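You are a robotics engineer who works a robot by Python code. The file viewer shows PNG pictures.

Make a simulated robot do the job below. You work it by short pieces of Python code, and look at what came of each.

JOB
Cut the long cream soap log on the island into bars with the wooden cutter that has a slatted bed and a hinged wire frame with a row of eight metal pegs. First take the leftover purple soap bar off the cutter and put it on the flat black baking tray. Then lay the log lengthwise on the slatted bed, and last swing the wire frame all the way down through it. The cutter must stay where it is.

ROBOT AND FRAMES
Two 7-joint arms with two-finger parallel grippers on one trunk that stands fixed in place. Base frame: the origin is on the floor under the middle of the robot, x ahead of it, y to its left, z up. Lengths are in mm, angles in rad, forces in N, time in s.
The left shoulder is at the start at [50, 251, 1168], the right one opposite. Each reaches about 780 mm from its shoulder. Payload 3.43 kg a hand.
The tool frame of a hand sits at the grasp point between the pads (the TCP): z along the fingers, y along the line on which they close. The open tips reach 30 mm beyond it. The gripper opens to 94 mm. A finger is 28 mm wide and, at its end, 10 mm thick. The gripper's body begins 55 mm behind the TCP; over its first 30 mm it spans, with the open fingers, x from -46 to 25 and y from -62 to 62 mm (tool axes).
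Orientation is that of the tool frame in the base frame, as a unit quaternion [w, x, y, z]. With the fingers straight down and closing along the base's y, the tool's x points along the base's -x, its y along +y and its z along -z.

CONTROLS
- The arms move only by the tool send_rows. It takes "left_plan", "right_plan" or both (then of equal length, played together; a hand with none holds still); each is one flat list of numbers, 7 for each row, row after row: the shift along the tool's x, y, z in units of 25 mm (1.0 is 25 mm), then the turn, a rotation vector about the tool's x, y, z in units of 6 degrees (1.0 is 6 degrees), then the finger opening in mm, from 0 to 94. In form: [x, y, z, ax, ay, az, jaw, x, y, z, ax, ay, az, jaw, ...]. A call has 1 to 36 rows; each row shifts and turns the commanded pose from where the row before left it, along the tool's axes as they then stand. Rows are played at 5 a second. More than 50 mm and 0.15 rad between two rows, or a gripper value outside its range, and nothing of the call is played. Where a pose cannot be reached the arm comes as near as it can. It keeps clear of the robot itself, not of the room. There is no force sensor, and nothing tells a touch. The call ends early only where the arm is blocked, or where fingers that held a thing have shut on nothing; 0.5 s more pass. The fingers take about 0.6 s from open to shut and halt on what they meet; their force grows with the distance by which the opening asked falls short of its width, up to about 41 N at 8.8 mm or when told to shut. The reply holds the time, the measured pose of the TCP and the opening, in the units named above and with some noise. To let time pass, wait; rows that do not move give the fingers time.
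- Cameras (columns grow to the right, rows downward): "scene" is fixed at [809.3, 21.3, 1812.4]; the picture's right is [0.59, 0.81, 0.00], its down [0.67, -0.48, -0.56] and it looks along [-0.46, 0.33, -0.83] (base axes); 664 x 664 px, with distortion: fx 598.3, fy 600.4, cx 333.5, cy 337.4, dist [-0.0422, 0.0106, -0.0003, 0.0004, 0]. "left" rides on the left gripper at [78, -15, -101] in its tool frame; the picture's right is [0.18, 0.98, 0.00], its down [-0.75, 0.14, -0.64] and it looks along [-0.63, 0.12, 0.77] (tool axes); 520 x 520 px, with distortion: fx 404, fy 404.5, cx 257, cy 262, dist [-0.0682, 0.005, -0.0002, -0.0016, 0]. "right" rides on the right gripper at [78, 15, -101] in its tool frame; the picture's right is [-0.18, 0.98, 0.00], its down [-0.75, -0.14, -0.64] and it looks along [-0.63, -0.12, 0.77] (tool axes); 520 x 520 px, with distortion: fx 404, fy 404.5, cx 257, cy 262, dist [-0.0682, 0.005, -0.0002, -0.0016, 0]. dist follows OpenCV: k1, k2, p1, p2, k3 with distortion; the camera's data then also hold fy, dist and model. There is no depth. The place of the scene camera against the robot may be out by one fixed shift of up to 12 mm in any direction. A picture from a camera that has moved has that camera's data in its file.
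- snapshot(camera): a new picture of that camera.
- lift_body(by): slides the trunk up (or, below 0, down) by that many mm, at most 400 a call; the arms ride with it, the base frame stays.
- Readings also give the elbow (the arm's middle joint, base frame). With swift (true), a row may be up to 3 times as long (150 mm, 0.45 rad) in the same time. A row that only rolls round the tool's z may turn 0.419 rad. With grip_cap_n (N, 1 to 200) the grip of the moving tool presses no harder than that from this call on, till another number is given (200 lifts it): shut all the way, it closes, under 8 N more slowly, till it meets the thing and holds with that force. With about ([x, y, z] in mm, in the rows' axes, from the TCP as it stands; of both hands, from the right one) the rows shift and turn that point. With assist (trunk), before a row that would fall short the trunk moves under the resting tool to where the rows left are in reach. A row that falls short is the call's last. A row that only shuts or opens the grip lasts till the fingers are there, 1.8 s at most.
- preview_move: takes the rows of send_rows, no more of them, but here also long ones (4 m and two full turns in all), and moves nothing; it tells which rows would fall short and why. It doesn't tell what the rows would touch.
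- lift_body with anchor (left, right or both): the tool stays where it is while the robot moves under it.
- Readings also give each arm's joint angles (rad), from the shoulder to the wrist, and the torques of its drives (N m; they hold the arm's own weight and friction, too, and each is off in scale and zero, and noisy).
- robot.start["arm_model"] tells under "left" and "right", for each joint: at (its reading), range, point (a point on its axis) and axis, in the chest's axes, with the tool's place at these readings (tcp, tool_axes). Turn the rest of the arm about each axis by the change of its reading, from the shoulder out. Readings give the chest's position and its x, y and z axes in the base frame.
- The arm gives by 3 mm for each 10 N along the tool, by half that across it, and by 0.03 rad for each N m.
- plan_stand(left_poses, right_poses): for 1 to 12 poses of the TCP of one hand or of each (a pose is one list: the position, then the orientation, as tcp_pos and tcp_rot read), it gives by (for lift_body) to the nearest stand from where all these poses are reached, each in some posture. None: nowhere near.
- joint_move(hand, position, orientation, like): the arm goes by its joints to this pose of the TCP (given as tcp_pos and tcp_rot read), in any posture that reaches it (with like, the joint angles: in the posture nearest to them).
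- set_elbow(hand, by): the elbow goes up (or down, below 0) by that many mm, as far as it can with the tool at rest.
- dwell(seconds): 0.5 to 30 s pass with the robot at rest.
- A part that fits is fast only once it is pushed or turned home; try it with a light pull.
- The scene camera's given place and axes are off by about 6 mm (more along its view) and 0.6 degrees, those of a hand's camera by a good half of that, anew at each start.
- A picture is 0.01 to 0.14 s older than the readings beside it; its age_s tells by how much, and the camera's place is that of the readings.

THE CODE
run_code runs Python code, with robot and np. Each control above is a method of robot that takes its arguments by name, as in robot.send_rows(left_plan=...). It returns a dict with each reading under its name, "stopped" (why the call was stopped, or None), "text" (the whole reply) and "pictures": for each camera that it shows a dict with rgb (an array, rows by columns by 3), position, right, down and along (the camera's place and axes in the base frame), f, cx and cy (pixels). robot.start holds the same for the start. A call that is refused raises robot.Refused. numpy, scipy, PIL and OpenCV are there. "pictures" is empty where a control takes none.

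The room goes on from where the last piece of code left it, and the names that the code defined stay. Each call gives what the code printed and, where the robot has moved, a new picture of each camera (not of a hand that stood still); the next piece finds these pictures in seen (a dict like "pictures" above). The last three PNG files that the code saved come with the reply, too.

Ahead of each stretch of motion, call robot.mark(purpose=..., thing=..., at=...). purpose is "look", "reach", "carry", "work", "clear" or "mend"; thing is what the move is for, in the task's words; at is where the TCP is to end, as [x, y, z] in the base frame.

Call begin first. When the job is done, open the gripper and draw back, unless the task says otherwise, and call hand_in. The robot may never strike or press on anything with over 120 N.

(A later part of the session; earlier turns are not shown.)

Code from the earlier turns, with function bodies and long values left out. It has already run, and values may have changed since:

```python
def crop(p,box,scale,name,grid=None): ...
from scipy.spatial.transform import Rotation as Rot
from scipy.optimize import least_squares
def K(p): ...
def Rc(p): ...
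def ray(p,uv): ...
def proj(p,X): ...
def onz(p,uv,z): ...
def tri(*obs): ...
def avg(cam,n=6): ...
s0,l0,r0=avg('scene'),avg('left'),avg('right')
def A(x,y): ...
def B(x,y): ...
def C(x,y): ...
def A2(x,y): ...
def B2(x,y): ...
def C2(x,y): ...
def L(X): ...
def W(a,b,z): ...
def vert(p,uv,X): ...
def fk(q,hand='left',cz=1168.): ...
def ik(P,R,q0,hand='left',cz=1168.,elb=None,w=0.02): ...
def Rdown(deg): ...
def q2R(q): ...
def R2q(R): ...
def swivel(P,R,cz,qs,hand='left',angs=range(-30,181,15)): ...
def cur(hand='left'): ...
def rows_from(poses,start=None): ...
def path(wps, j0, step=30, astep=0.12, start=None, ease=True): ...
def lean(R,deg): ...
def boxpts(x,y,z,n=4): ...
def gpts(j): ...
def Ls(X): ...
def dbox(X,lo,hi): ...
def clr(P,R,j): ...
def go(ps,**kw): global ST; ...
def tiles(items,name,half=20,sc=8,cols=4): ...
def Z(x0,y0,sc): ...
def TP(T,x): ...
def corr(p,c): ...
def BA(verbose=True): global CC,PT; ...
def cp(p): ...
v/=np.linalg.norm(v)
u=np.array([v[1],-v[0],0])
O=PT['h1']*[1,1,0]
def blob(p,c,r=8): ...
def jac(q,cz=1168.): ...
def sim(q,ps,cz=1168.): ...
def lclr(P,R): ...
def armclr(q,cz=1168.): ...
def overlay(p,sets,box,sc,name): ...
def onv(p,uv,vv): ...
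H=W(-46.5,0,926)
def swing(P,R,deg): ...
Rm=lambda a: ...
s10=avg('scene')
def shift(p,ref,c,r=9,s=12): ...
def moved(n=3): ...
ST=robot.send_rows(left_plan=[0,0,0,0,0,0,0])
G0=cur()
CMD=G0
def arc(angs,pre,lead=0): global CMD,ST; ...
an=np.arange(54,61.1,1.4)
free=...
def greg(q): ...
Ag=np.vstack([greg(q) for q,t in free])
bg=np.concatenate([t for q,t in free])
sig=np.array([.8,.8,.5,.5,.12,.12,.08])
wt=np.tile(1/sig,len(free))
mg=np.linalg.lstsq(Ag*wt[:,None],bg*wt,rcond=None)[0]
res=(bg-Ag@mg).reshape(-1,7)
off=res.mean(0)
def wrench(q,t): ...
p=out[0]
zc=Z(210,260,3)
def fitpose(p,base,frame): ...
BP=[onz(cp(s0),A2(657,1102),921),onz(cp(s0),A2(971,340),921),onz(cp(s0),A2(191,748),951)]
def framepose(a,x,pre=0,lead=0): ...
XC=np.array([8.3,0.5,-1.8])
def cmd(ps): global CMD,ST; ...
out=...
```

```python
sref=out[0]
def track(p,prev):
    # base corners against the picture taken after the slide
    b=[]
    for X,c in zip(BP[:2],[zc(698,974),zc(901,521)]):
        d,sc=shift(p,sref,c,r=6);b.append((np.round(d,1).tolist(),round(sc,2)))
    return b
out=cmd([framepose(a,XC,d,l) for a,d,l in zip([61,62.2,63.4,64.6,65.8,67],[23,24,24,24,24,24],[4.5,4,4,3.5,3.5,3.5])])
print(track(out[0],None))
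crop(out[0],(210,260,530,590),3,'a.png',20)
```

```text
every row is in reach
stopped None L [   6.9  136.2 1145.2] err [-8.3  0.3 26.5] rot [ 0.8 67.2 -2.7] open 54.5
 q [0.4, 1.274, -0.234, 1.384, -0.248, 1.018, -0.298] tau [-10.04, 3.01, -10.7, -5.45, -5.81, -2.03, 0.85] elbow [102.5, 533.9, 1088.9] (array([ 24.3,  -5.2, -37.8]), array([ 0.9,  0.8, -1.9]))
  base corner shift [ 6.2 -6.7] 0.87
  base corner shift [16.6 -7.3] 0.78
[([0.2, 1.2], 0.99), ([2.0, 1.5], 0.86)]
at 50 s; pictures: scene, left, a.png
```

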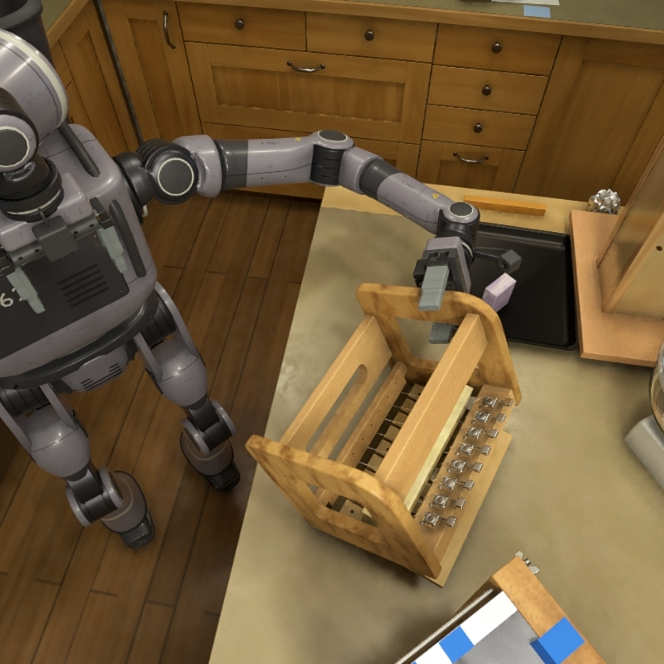

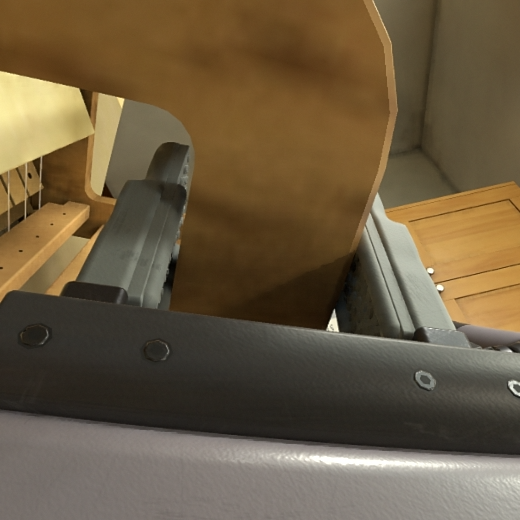

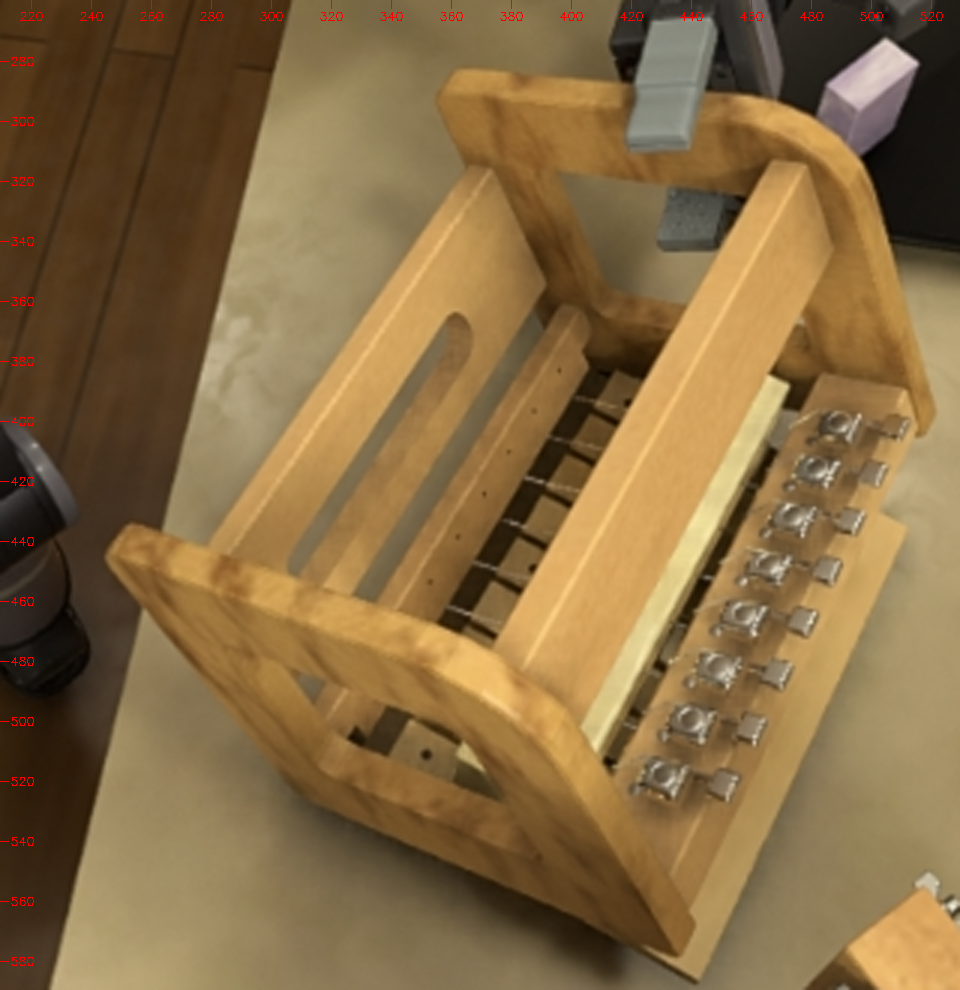

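```python
an=[67.8,69,70.3,71.7,73.2,74.8,76.4,78]
out=cmd([framepose(a,XC,d,3.5) for a,d in zip(an,[27,28,28,28,27,26,25,25])])
print(track(out[0],None))
crop(out[0],(210,260,530,590),3,'a.png',20)
```

```text
every row is in reach
stopped None L [  52.9  134.3 1133.5] err [-2.7 -0.4 29.2] rot [ 0.6 78.9 -2.1] open 54.7
 q [0.719, 1.152, -0.44, 1.143, -0.426, 1.114, -0.04] tau [-12.11, 3.47, -10.94, -3.61, -6.21, 1.14, 0.56] elbow [150.1, 519.8, 1081.8] (array([ -4.2,   2.6, -41. ]), array([0.6, 0.7, 0.5]))
  base corner shift [-11.9 -15.4] 0.42
  base corner shift [-5.8 -8.1] 0.3
[([-12.0, 1.8], 0.49), ([11.5, 1.2], 0.69)]
at 52 s; pictures: scene, left, a.png
```

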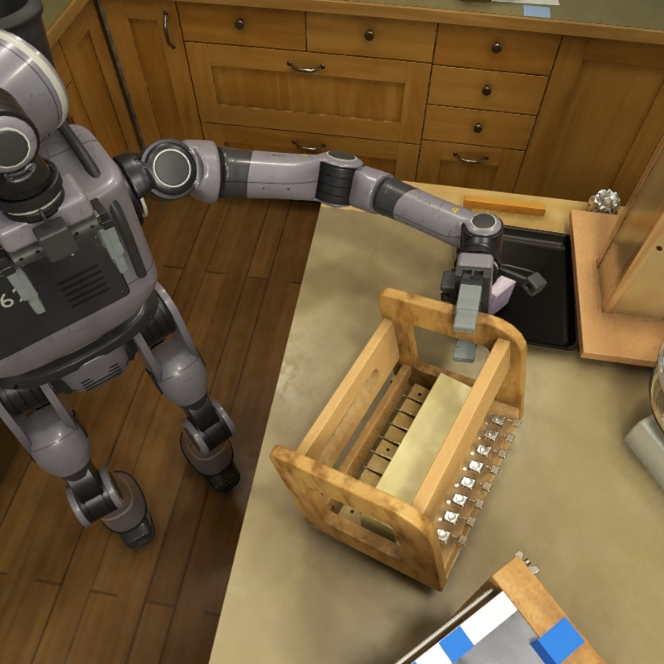

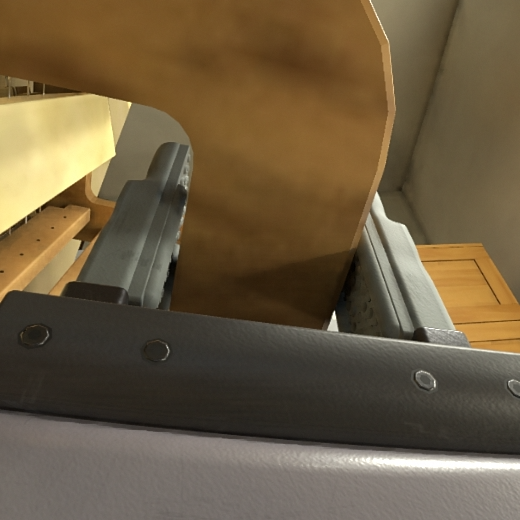

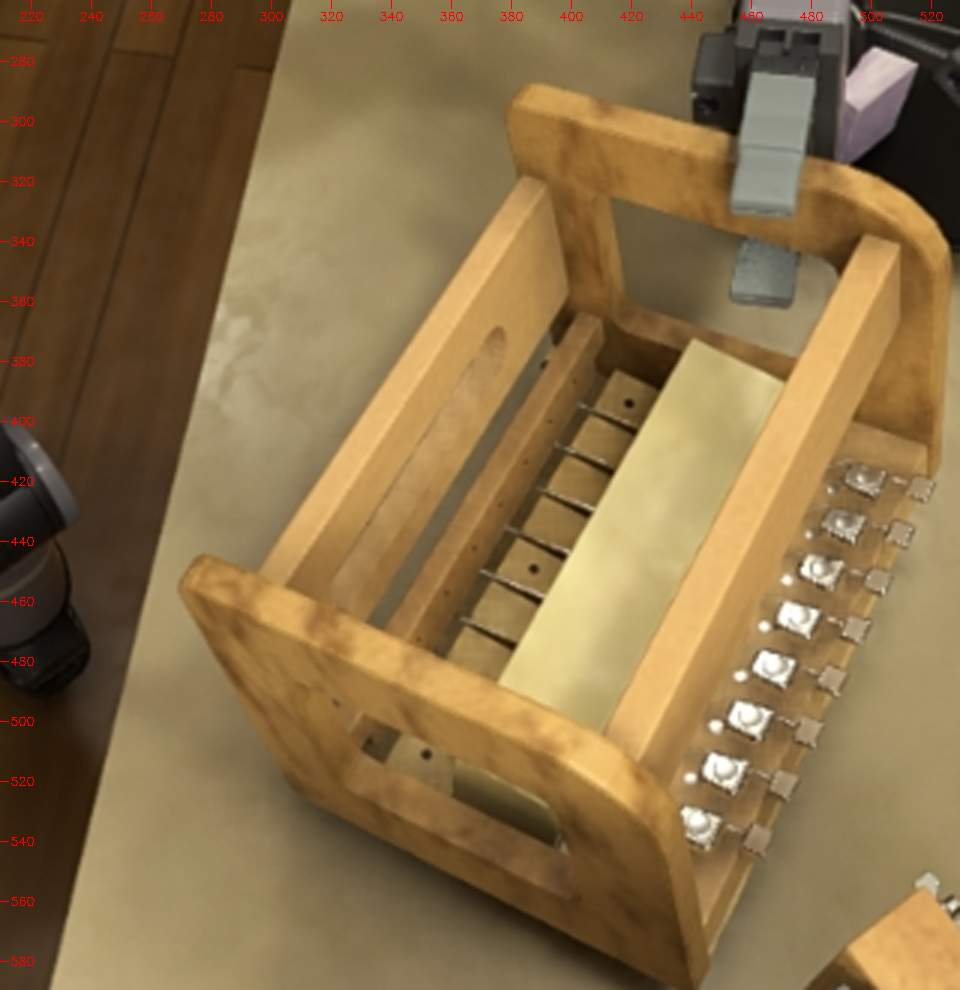

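```python
HP=[onz(cp(s0),blob(s0,A2(*q),4),951) for q in [(502,151),(356,433),(191,748)]]
hq=[zc(629,403),zc(534,569),zc(426,755)]
p=out[0];print(fitpose(p,[(X,blob(p,q,3)) for X,q in zip(HP,hq)],[(PT['tb0'],zc(899,245))]))
an=[79.2,80.7,82.2,83.7,85.2,86.7,88,89.2,90.3,91]
out=cmd([framepose(a,XC,d,l) for a,d,l in zip(an,[25,24,23,22,21,20,19,18,18,18],np.linspace(3.5,2,len(an)))])
crop(out[0],(260,280,560,610),3.5,'a.png',20)
```

```text
(array([11.7,  0.1, -2.6, 76.1]), array([ 0. , -0.2,  0.1,  0. ,  0.1, -0. , -0.2,  0.2]))
every row is in reach
stopped None L [  92.3  134.8 1106.6] err [-6.8  1.5 20.6] rot [ 1.1 90.2 -1.9] open 53.4
 q [0.963, 1.005, -0.583, 0.81, -0.564, 1.265, 0.108] tau [-4.52, 2.13, -5.4, -3.6, -4.42, -2.41, 0.9] elbow [196.7, 496.9, 1083.7] (array([  5.2,  -4.9, -27.9]), array([0.3, 1. , 2.1]))
  base corner shift [-9.5  0.8] 0.34
  base corner shift [  5.4 -18.2] 0.55
at 55 s; pictures: scene, left, a.png
```

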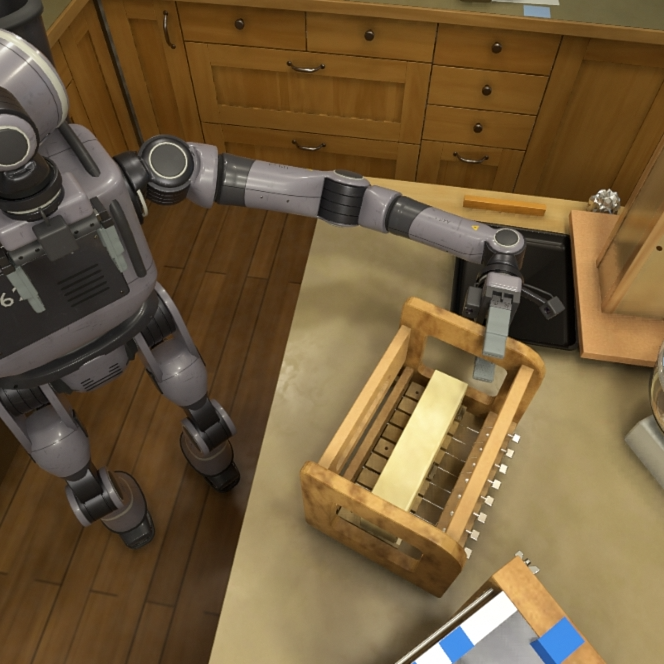

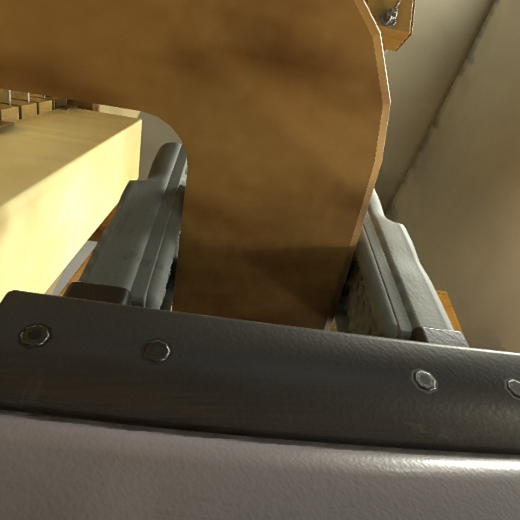

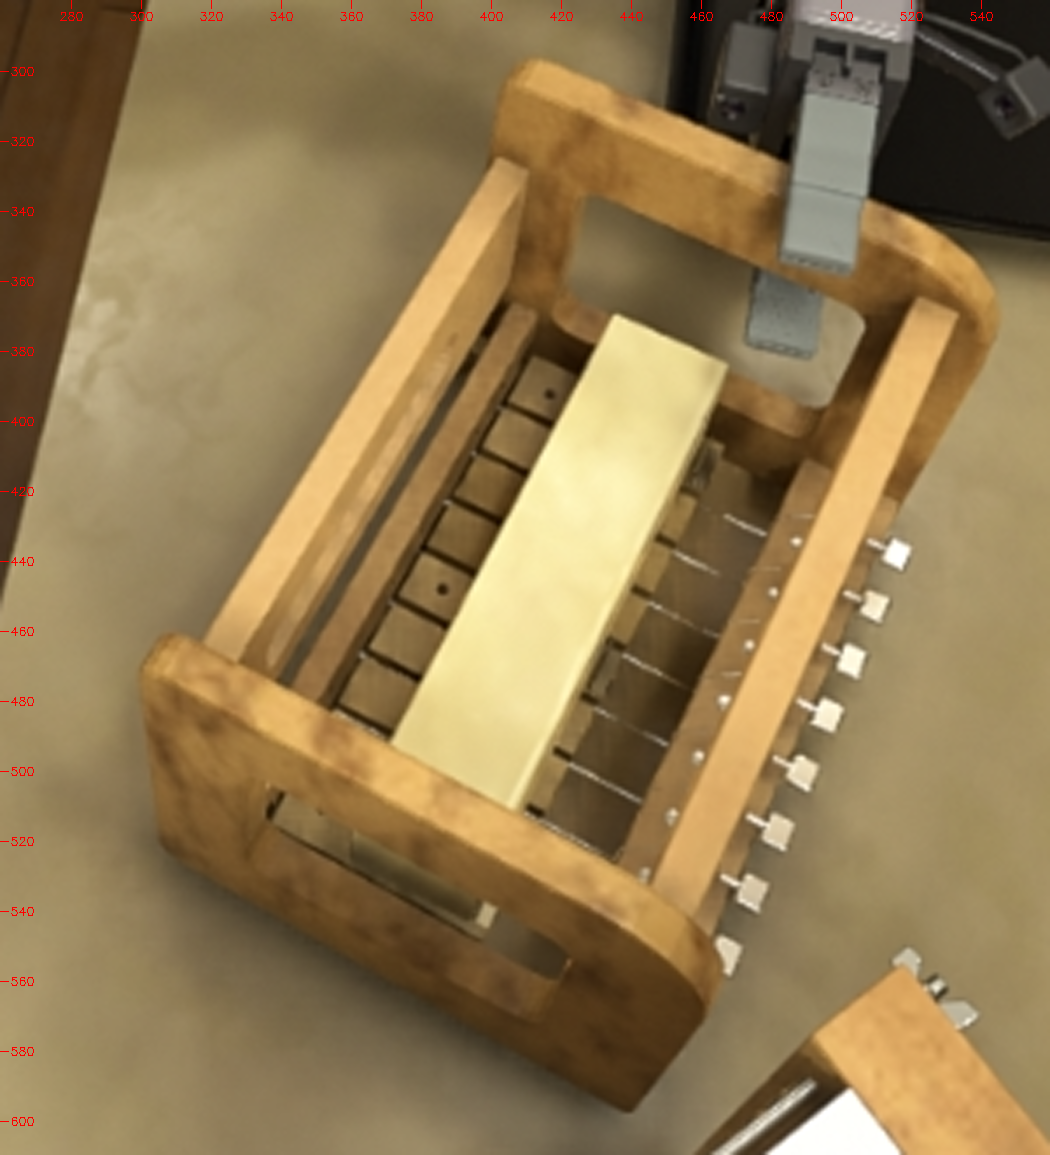

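```python
p=avg('scene',8);p['cam']='scene';zd=Z(260,280,3.5)
x,e=fitpose(p,[(HP[0],blob(p,zd(549,394),3)),(HP[1],blob(p,zd(443,589),3))],[(PT['tb0'],zd(958,314))]);print(x,e)
print(L(framepose(90,x)[0]),L(framepose(89,x)[0]),L(cur()[0]))
lq=avg('left',8);lq['cam']='left'
crop(lq,(0,70,200,300),5,'a.png',20)
crop(p,(360,360,500,520),7,'b.png',20)
crop(p,(295,480,480,610),6,'c.png',20)
```

```text
[ 9.   1.1 -1.2 90.1] [-0.  -0.2  0.4  0.  -0.3  0.2]
[  95.4  134.8 1106.3] [  92.2  134.9 1108.5] [  92.3  134.8 1106.6]
at 55 s; pictures: a.png, b.png, c.png
```

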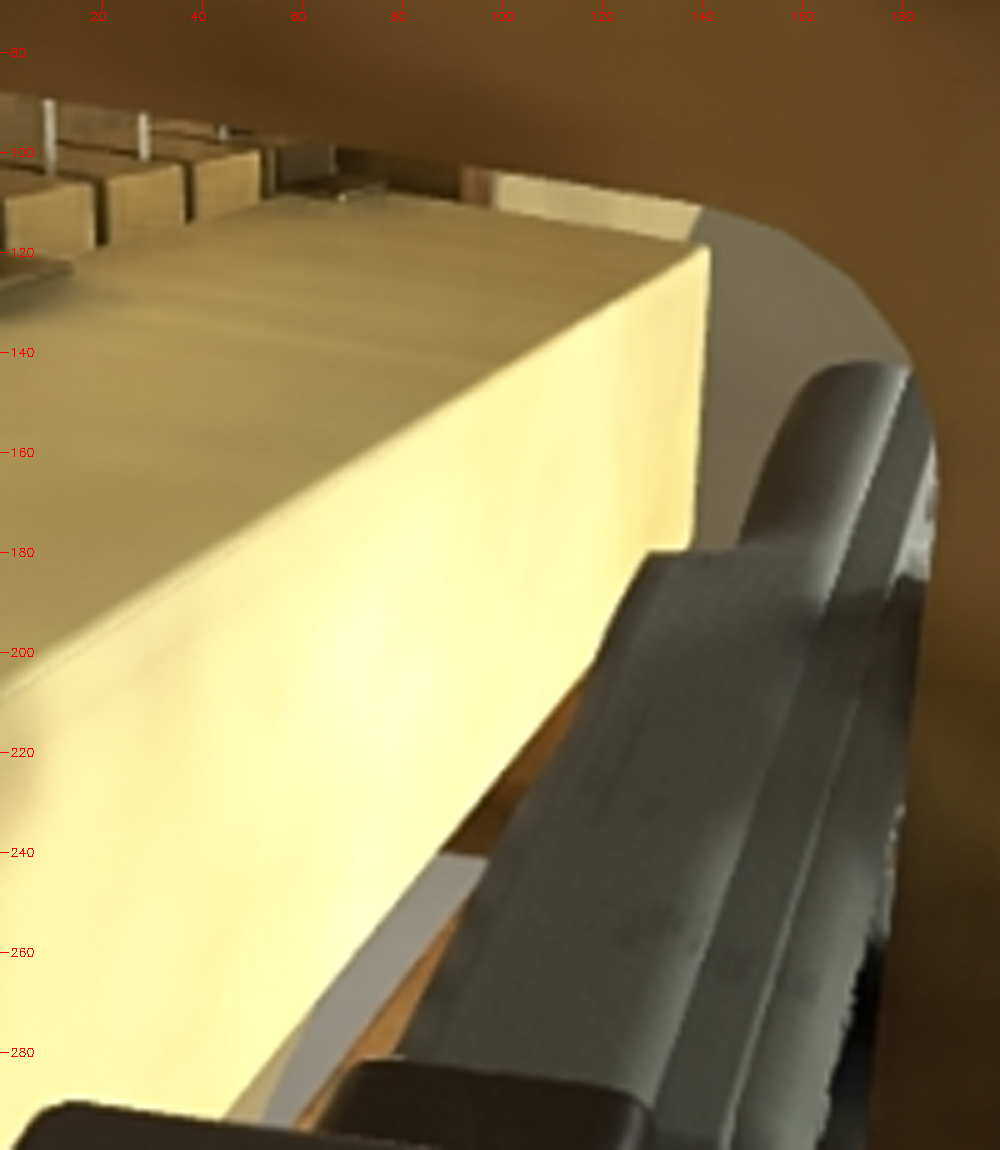

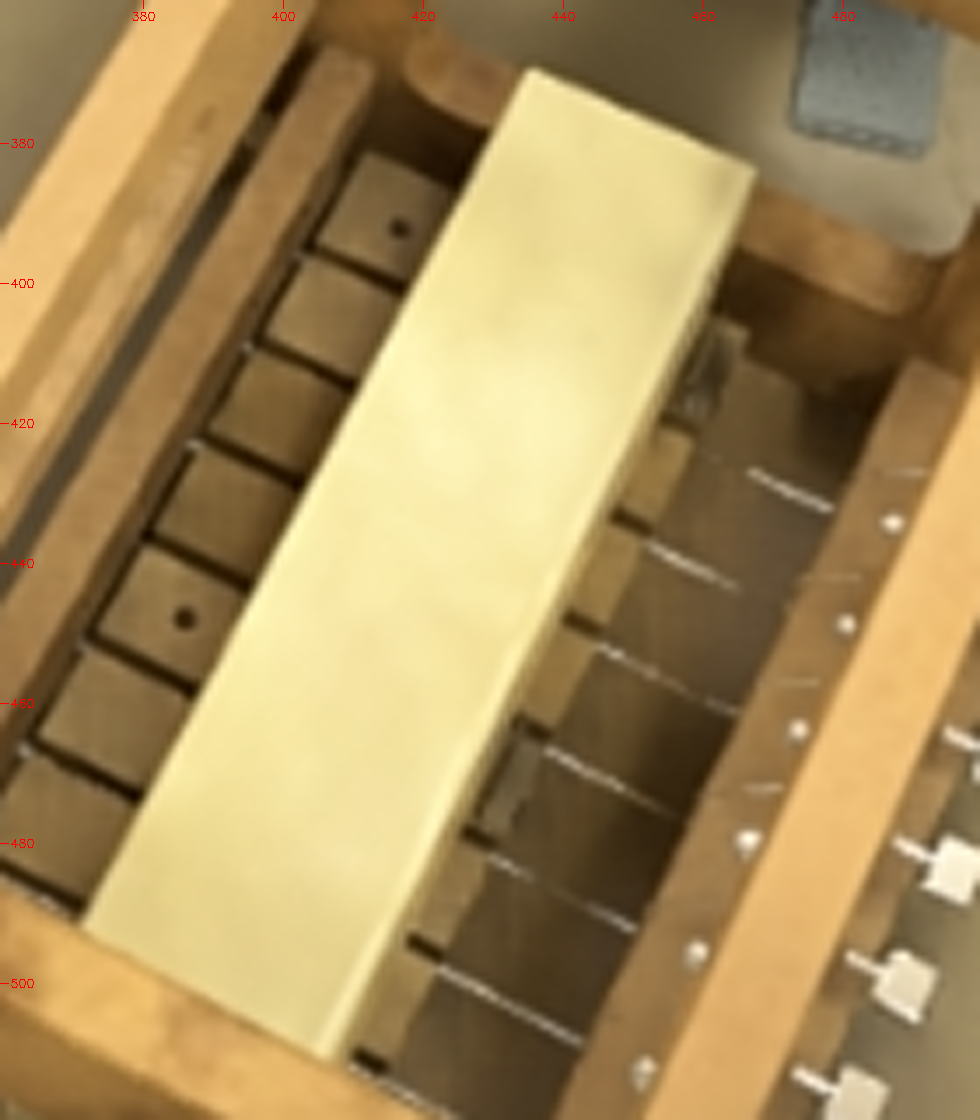

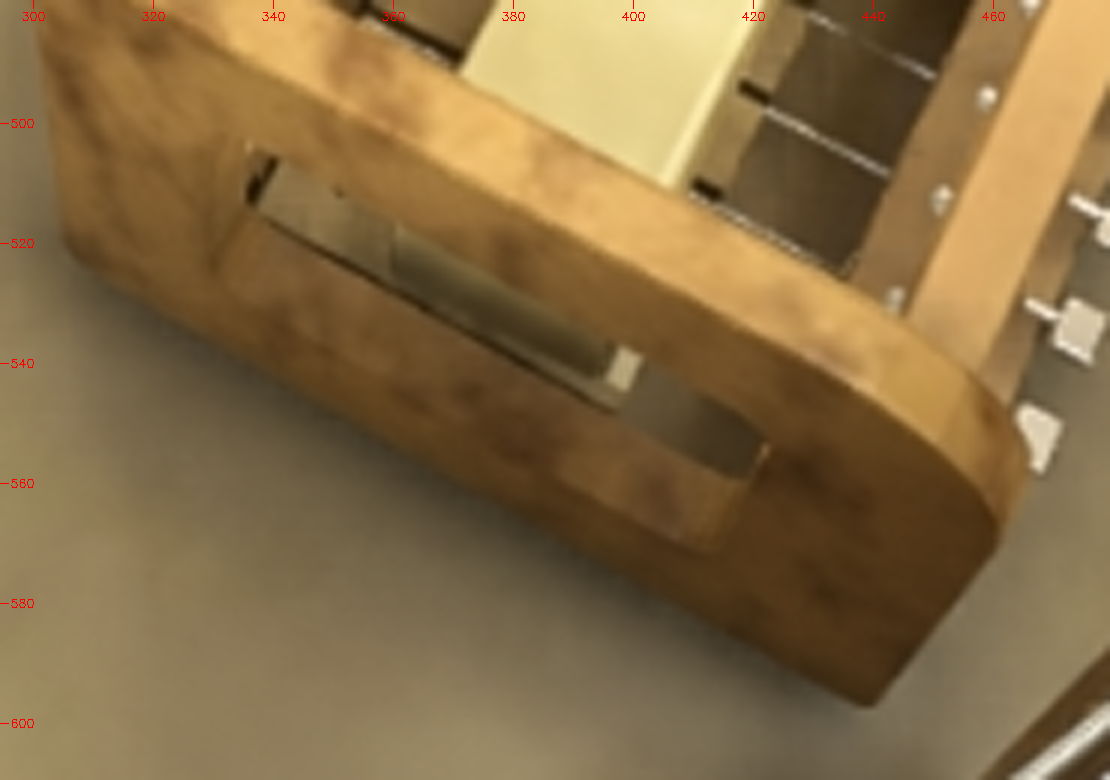

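```python
def moved(n=3):
    p=avg('scene',n);p['cam']='scene';return p,0
def fp(x,pre): a=framepose(90,np.array(x,float),pre,0.5);return (a[0]-3*u,a[1],0)
ps=[fp([10,1,-1.5],13),fp([9,1,-1.2],7),fp([7,0.8,-0.8],4),fp([4,0.5,-0.5],4),fp([1,0,-0.3],4),fp([-2,0,-0.3],4),fp([-3,0,-0.3],4)]
robot.mark(purpose='mend',thing='wooden cutter',at=list(ps[-1][0]))
out=cmd(ps)
def state(p,guess):
    Q=Rot.from_rotvec([0,0,np.radians(guess[2])]).as_matrix();T=lambda X:O+Q@(X-O)+guess[0]*u+guess[1]*v
    b=[(X,blob(p,blob(p,proj(cp(p),T(X))[0],4),3)) for X in HP[:2]]
    d,sc=shift(p,pclosed,zd(958,314),r=6)
    return fitpose(p,b,[(PT['tb0'],np.array(zd(958,314))+d)]),sc
pclosed=p
print(state(out[0],[2,0,0]))
crop(out[0],(260,280,560,610),3.5,'a.png',20)
```

```text
every row is in reach
stopped None L [  83.7  138.1 1106.7] err [5.6 2.9 4.4] rot [-0.4 90.   0.3] open 53.4
 q [0.829, 1.1, -0.534, 1.009, -0.504, 1.133, 0.129] tau [5.11, 5.41, 1.19, 2.63, -0.17, 2.18, 0.29] elbow [168.2, 511.1, 1083.5] (array([-1.4,  1.3, -8.9]), array([ 0. ,  0.3, -1.9]))
((array([ 3.3,  1.2,  0.6, 90.2]), array([-0. , -0.1,  0.3, -0.1, -0.2,  0.2])), 0.993659257888794)
at 56 s; pictures: scene, right, left, a.png
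```

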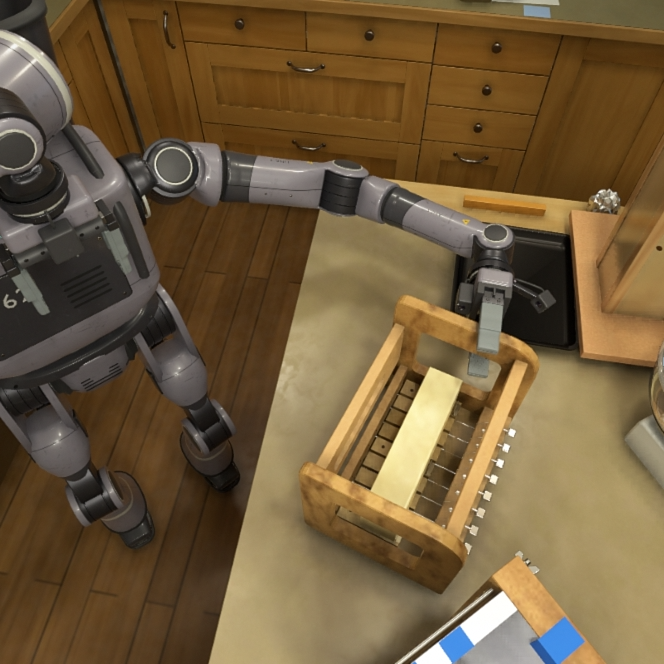

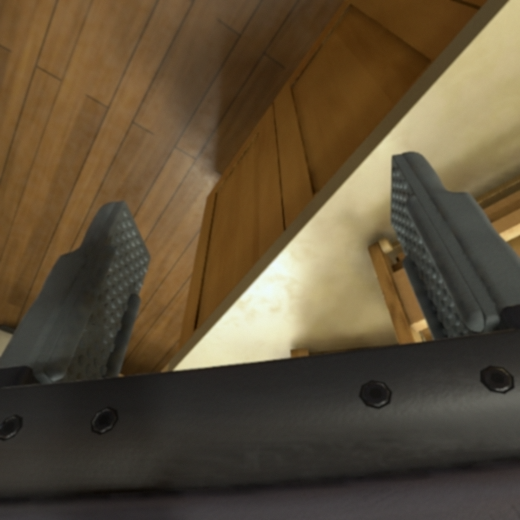

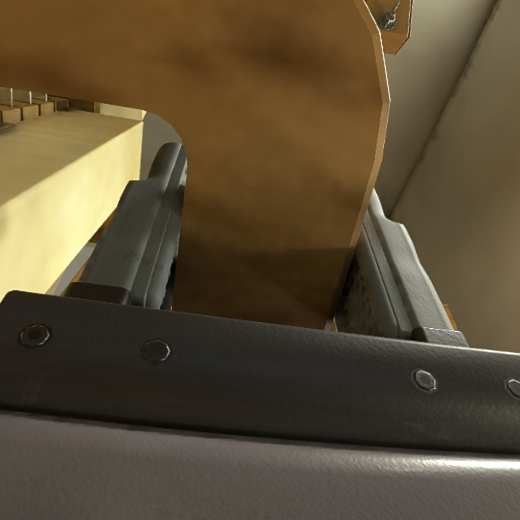

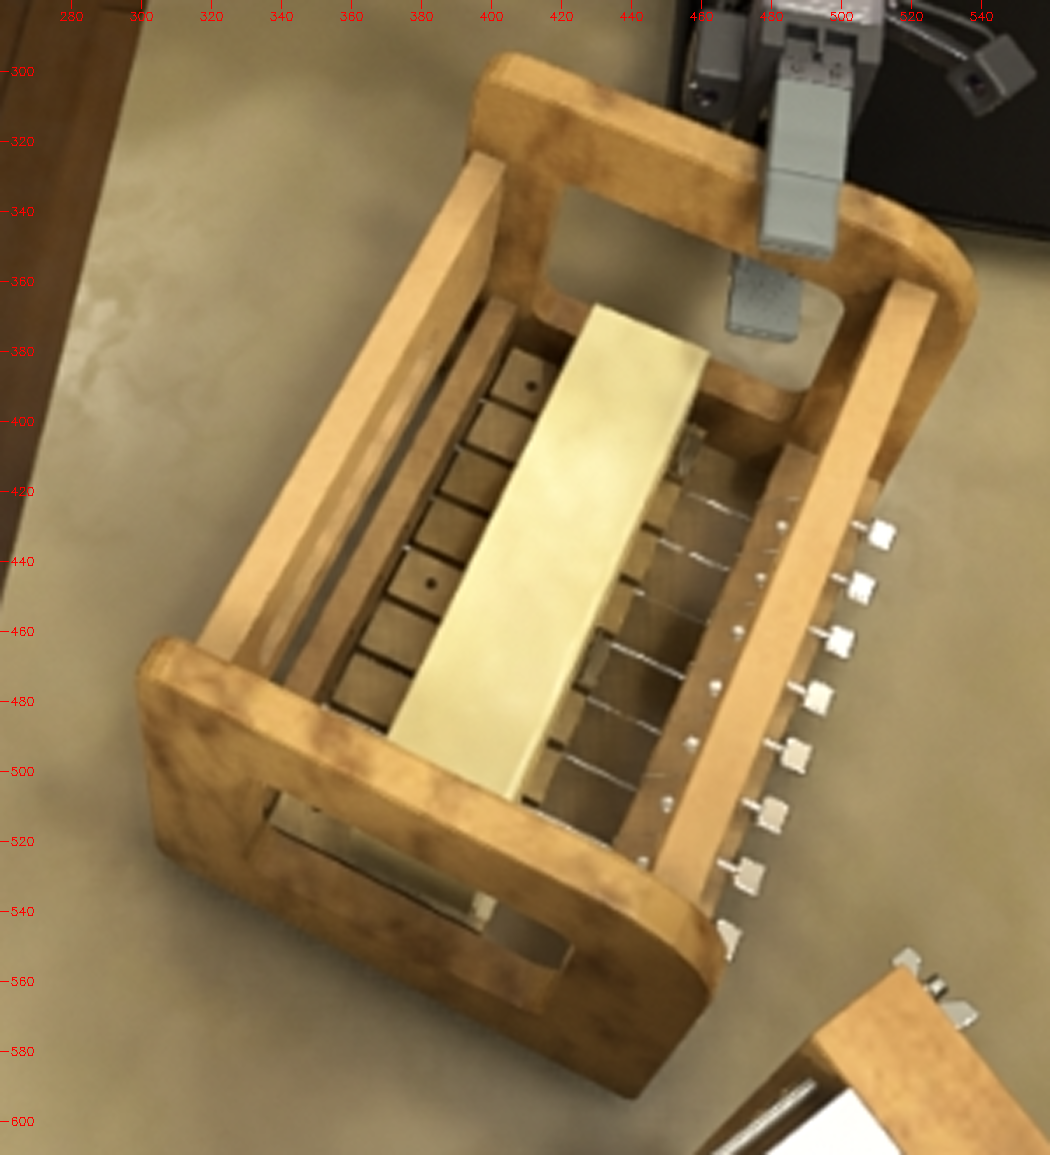

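```python
robot.mark(purpose='clear',thing='wire frame',at=list(W(-10,275,1165)))
ST=robot.send_rows(left_plan=[0,0,0,0,0,0,84]);print(ST['left_opening'],L(ST['left_tcp_pos']))
P,R=cur()
ps=path([(P-75*R[:,2]+[0,0,3],R,84),(W(-10,275,1165),R,90)],84,step=26)
print([L(p[0]).round().tolist() for p in ps])
t=robot.preview_move(left_plan=rows_from(ps))['text'];print(t)
if t.startswith('every') and ST['left_opening']>78:
    r=go(ps)
    p=avg('scene',6);p['cam']='scene';print(state(p,[3,1,0.5]))
    crop(p,(280,180,620,620),2.8,'a.png',20)
    print('tray',shift(p,s0,(574,345),r=6),'purple',shift(p,s10,(497,297),r=14))
```

```text
84.4 [  78.9  136.5 1100.7]
[[78.0, 146.0, 1101.0], [75.0, 164.0, 1101.0], [70.0, 188.0, 1102.0], [61.0, 207.0, 1103.0], [50.0, 222.0, 1107.0], [38.0, 237.0, 1116.0], [24.0, 251.0, 1128.0], [9.0, 264.0, 1145.0], [-4.0, 272.0, 1158.0], [-10.0, 275.0, 1165.0]]
every row is in reach
stopped None t 59.6 pos [ 420.4  548.5 1164.2] L [ -10.5  274.8 1164.2] err [-0.3 -0.3 -0.8] [ 0.1 -0.2  0.1] open 88.5
 q [0.248, 1.77, -0.56, 1.204, 0.346, 1.34, -0.202] tau [4.71, 13.17, 5.92, -1.41, 1.04, 0.32, 0.04] elbow [49.1, 546.1, 1218.4] chest [0.3, 0.6, 1166.8]
((array([ 2.9,  1.2,  0.9, 90.4]), array([-0. , -0.2,  0.3,  0. , -0.2,  0.2])), 0.9940484762191772)
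tray (array([0., 0.]), 0.9981303811073303) purple (array([0., 0.]), 0.9949929714202881)
at 60 s; pictures: scene, left, a.png
```

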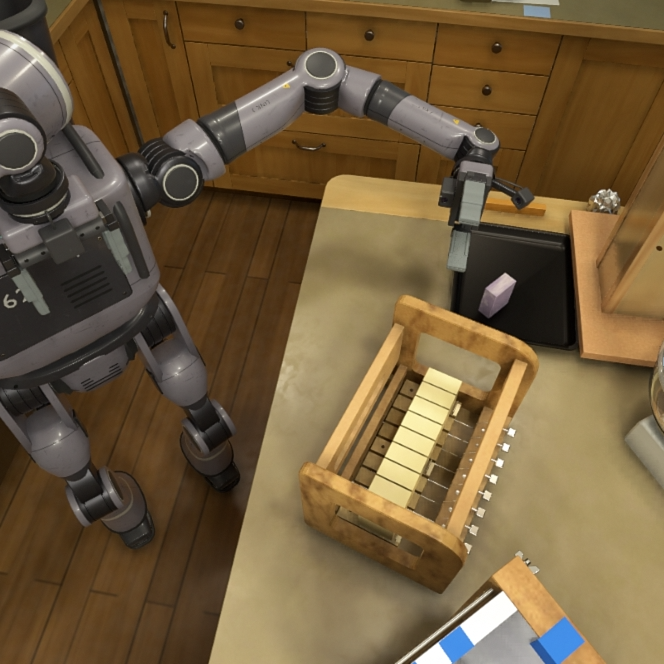

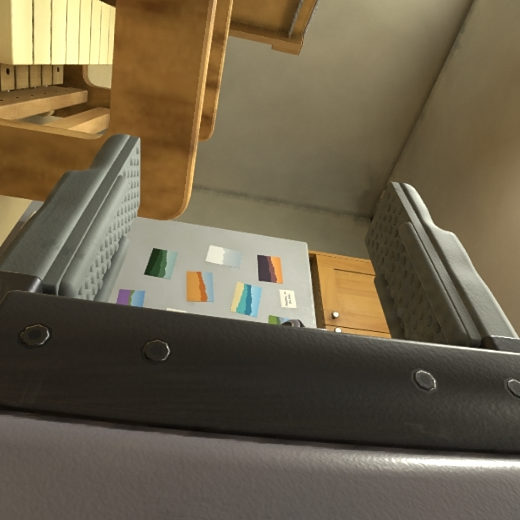

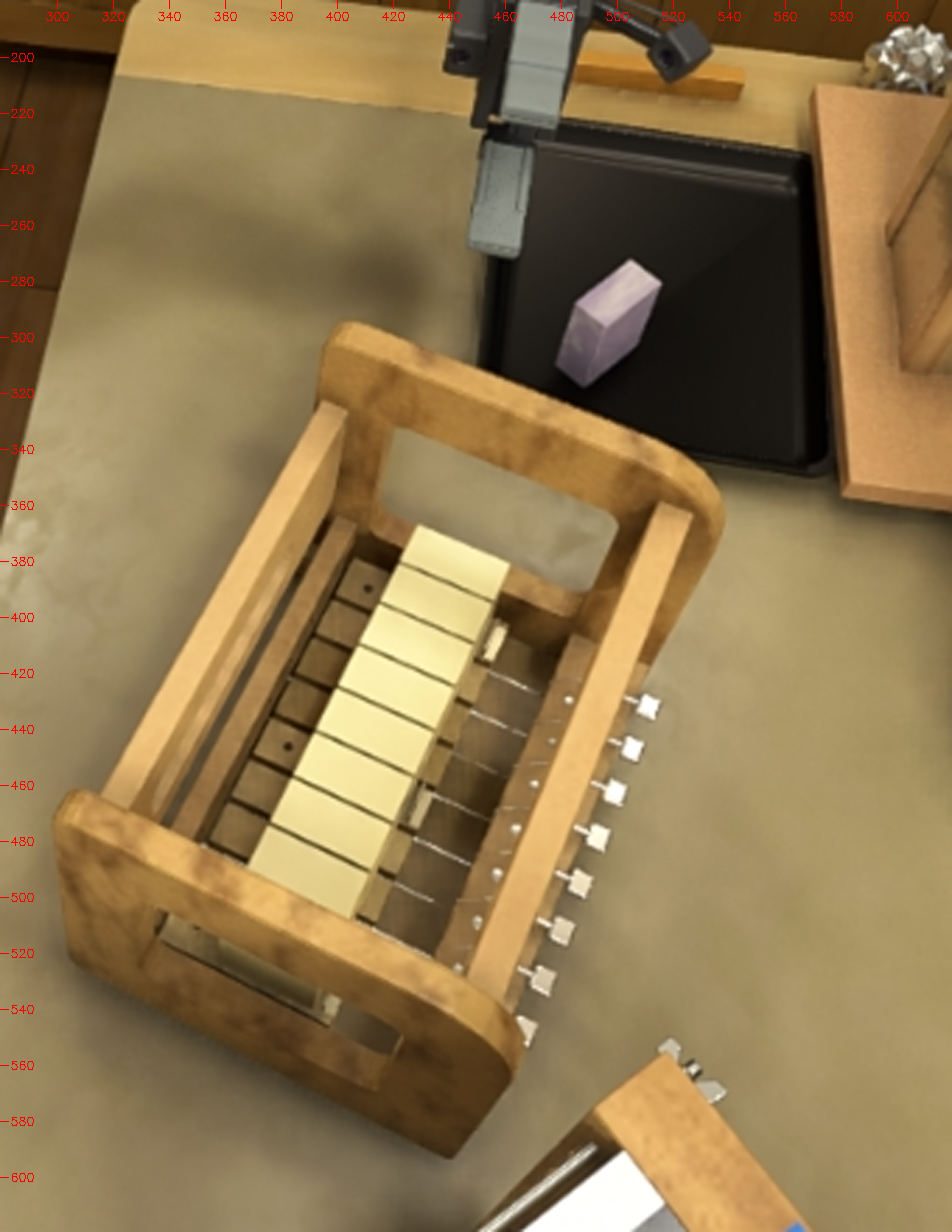

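Request:
hand_in()

```text
Handed in.
```

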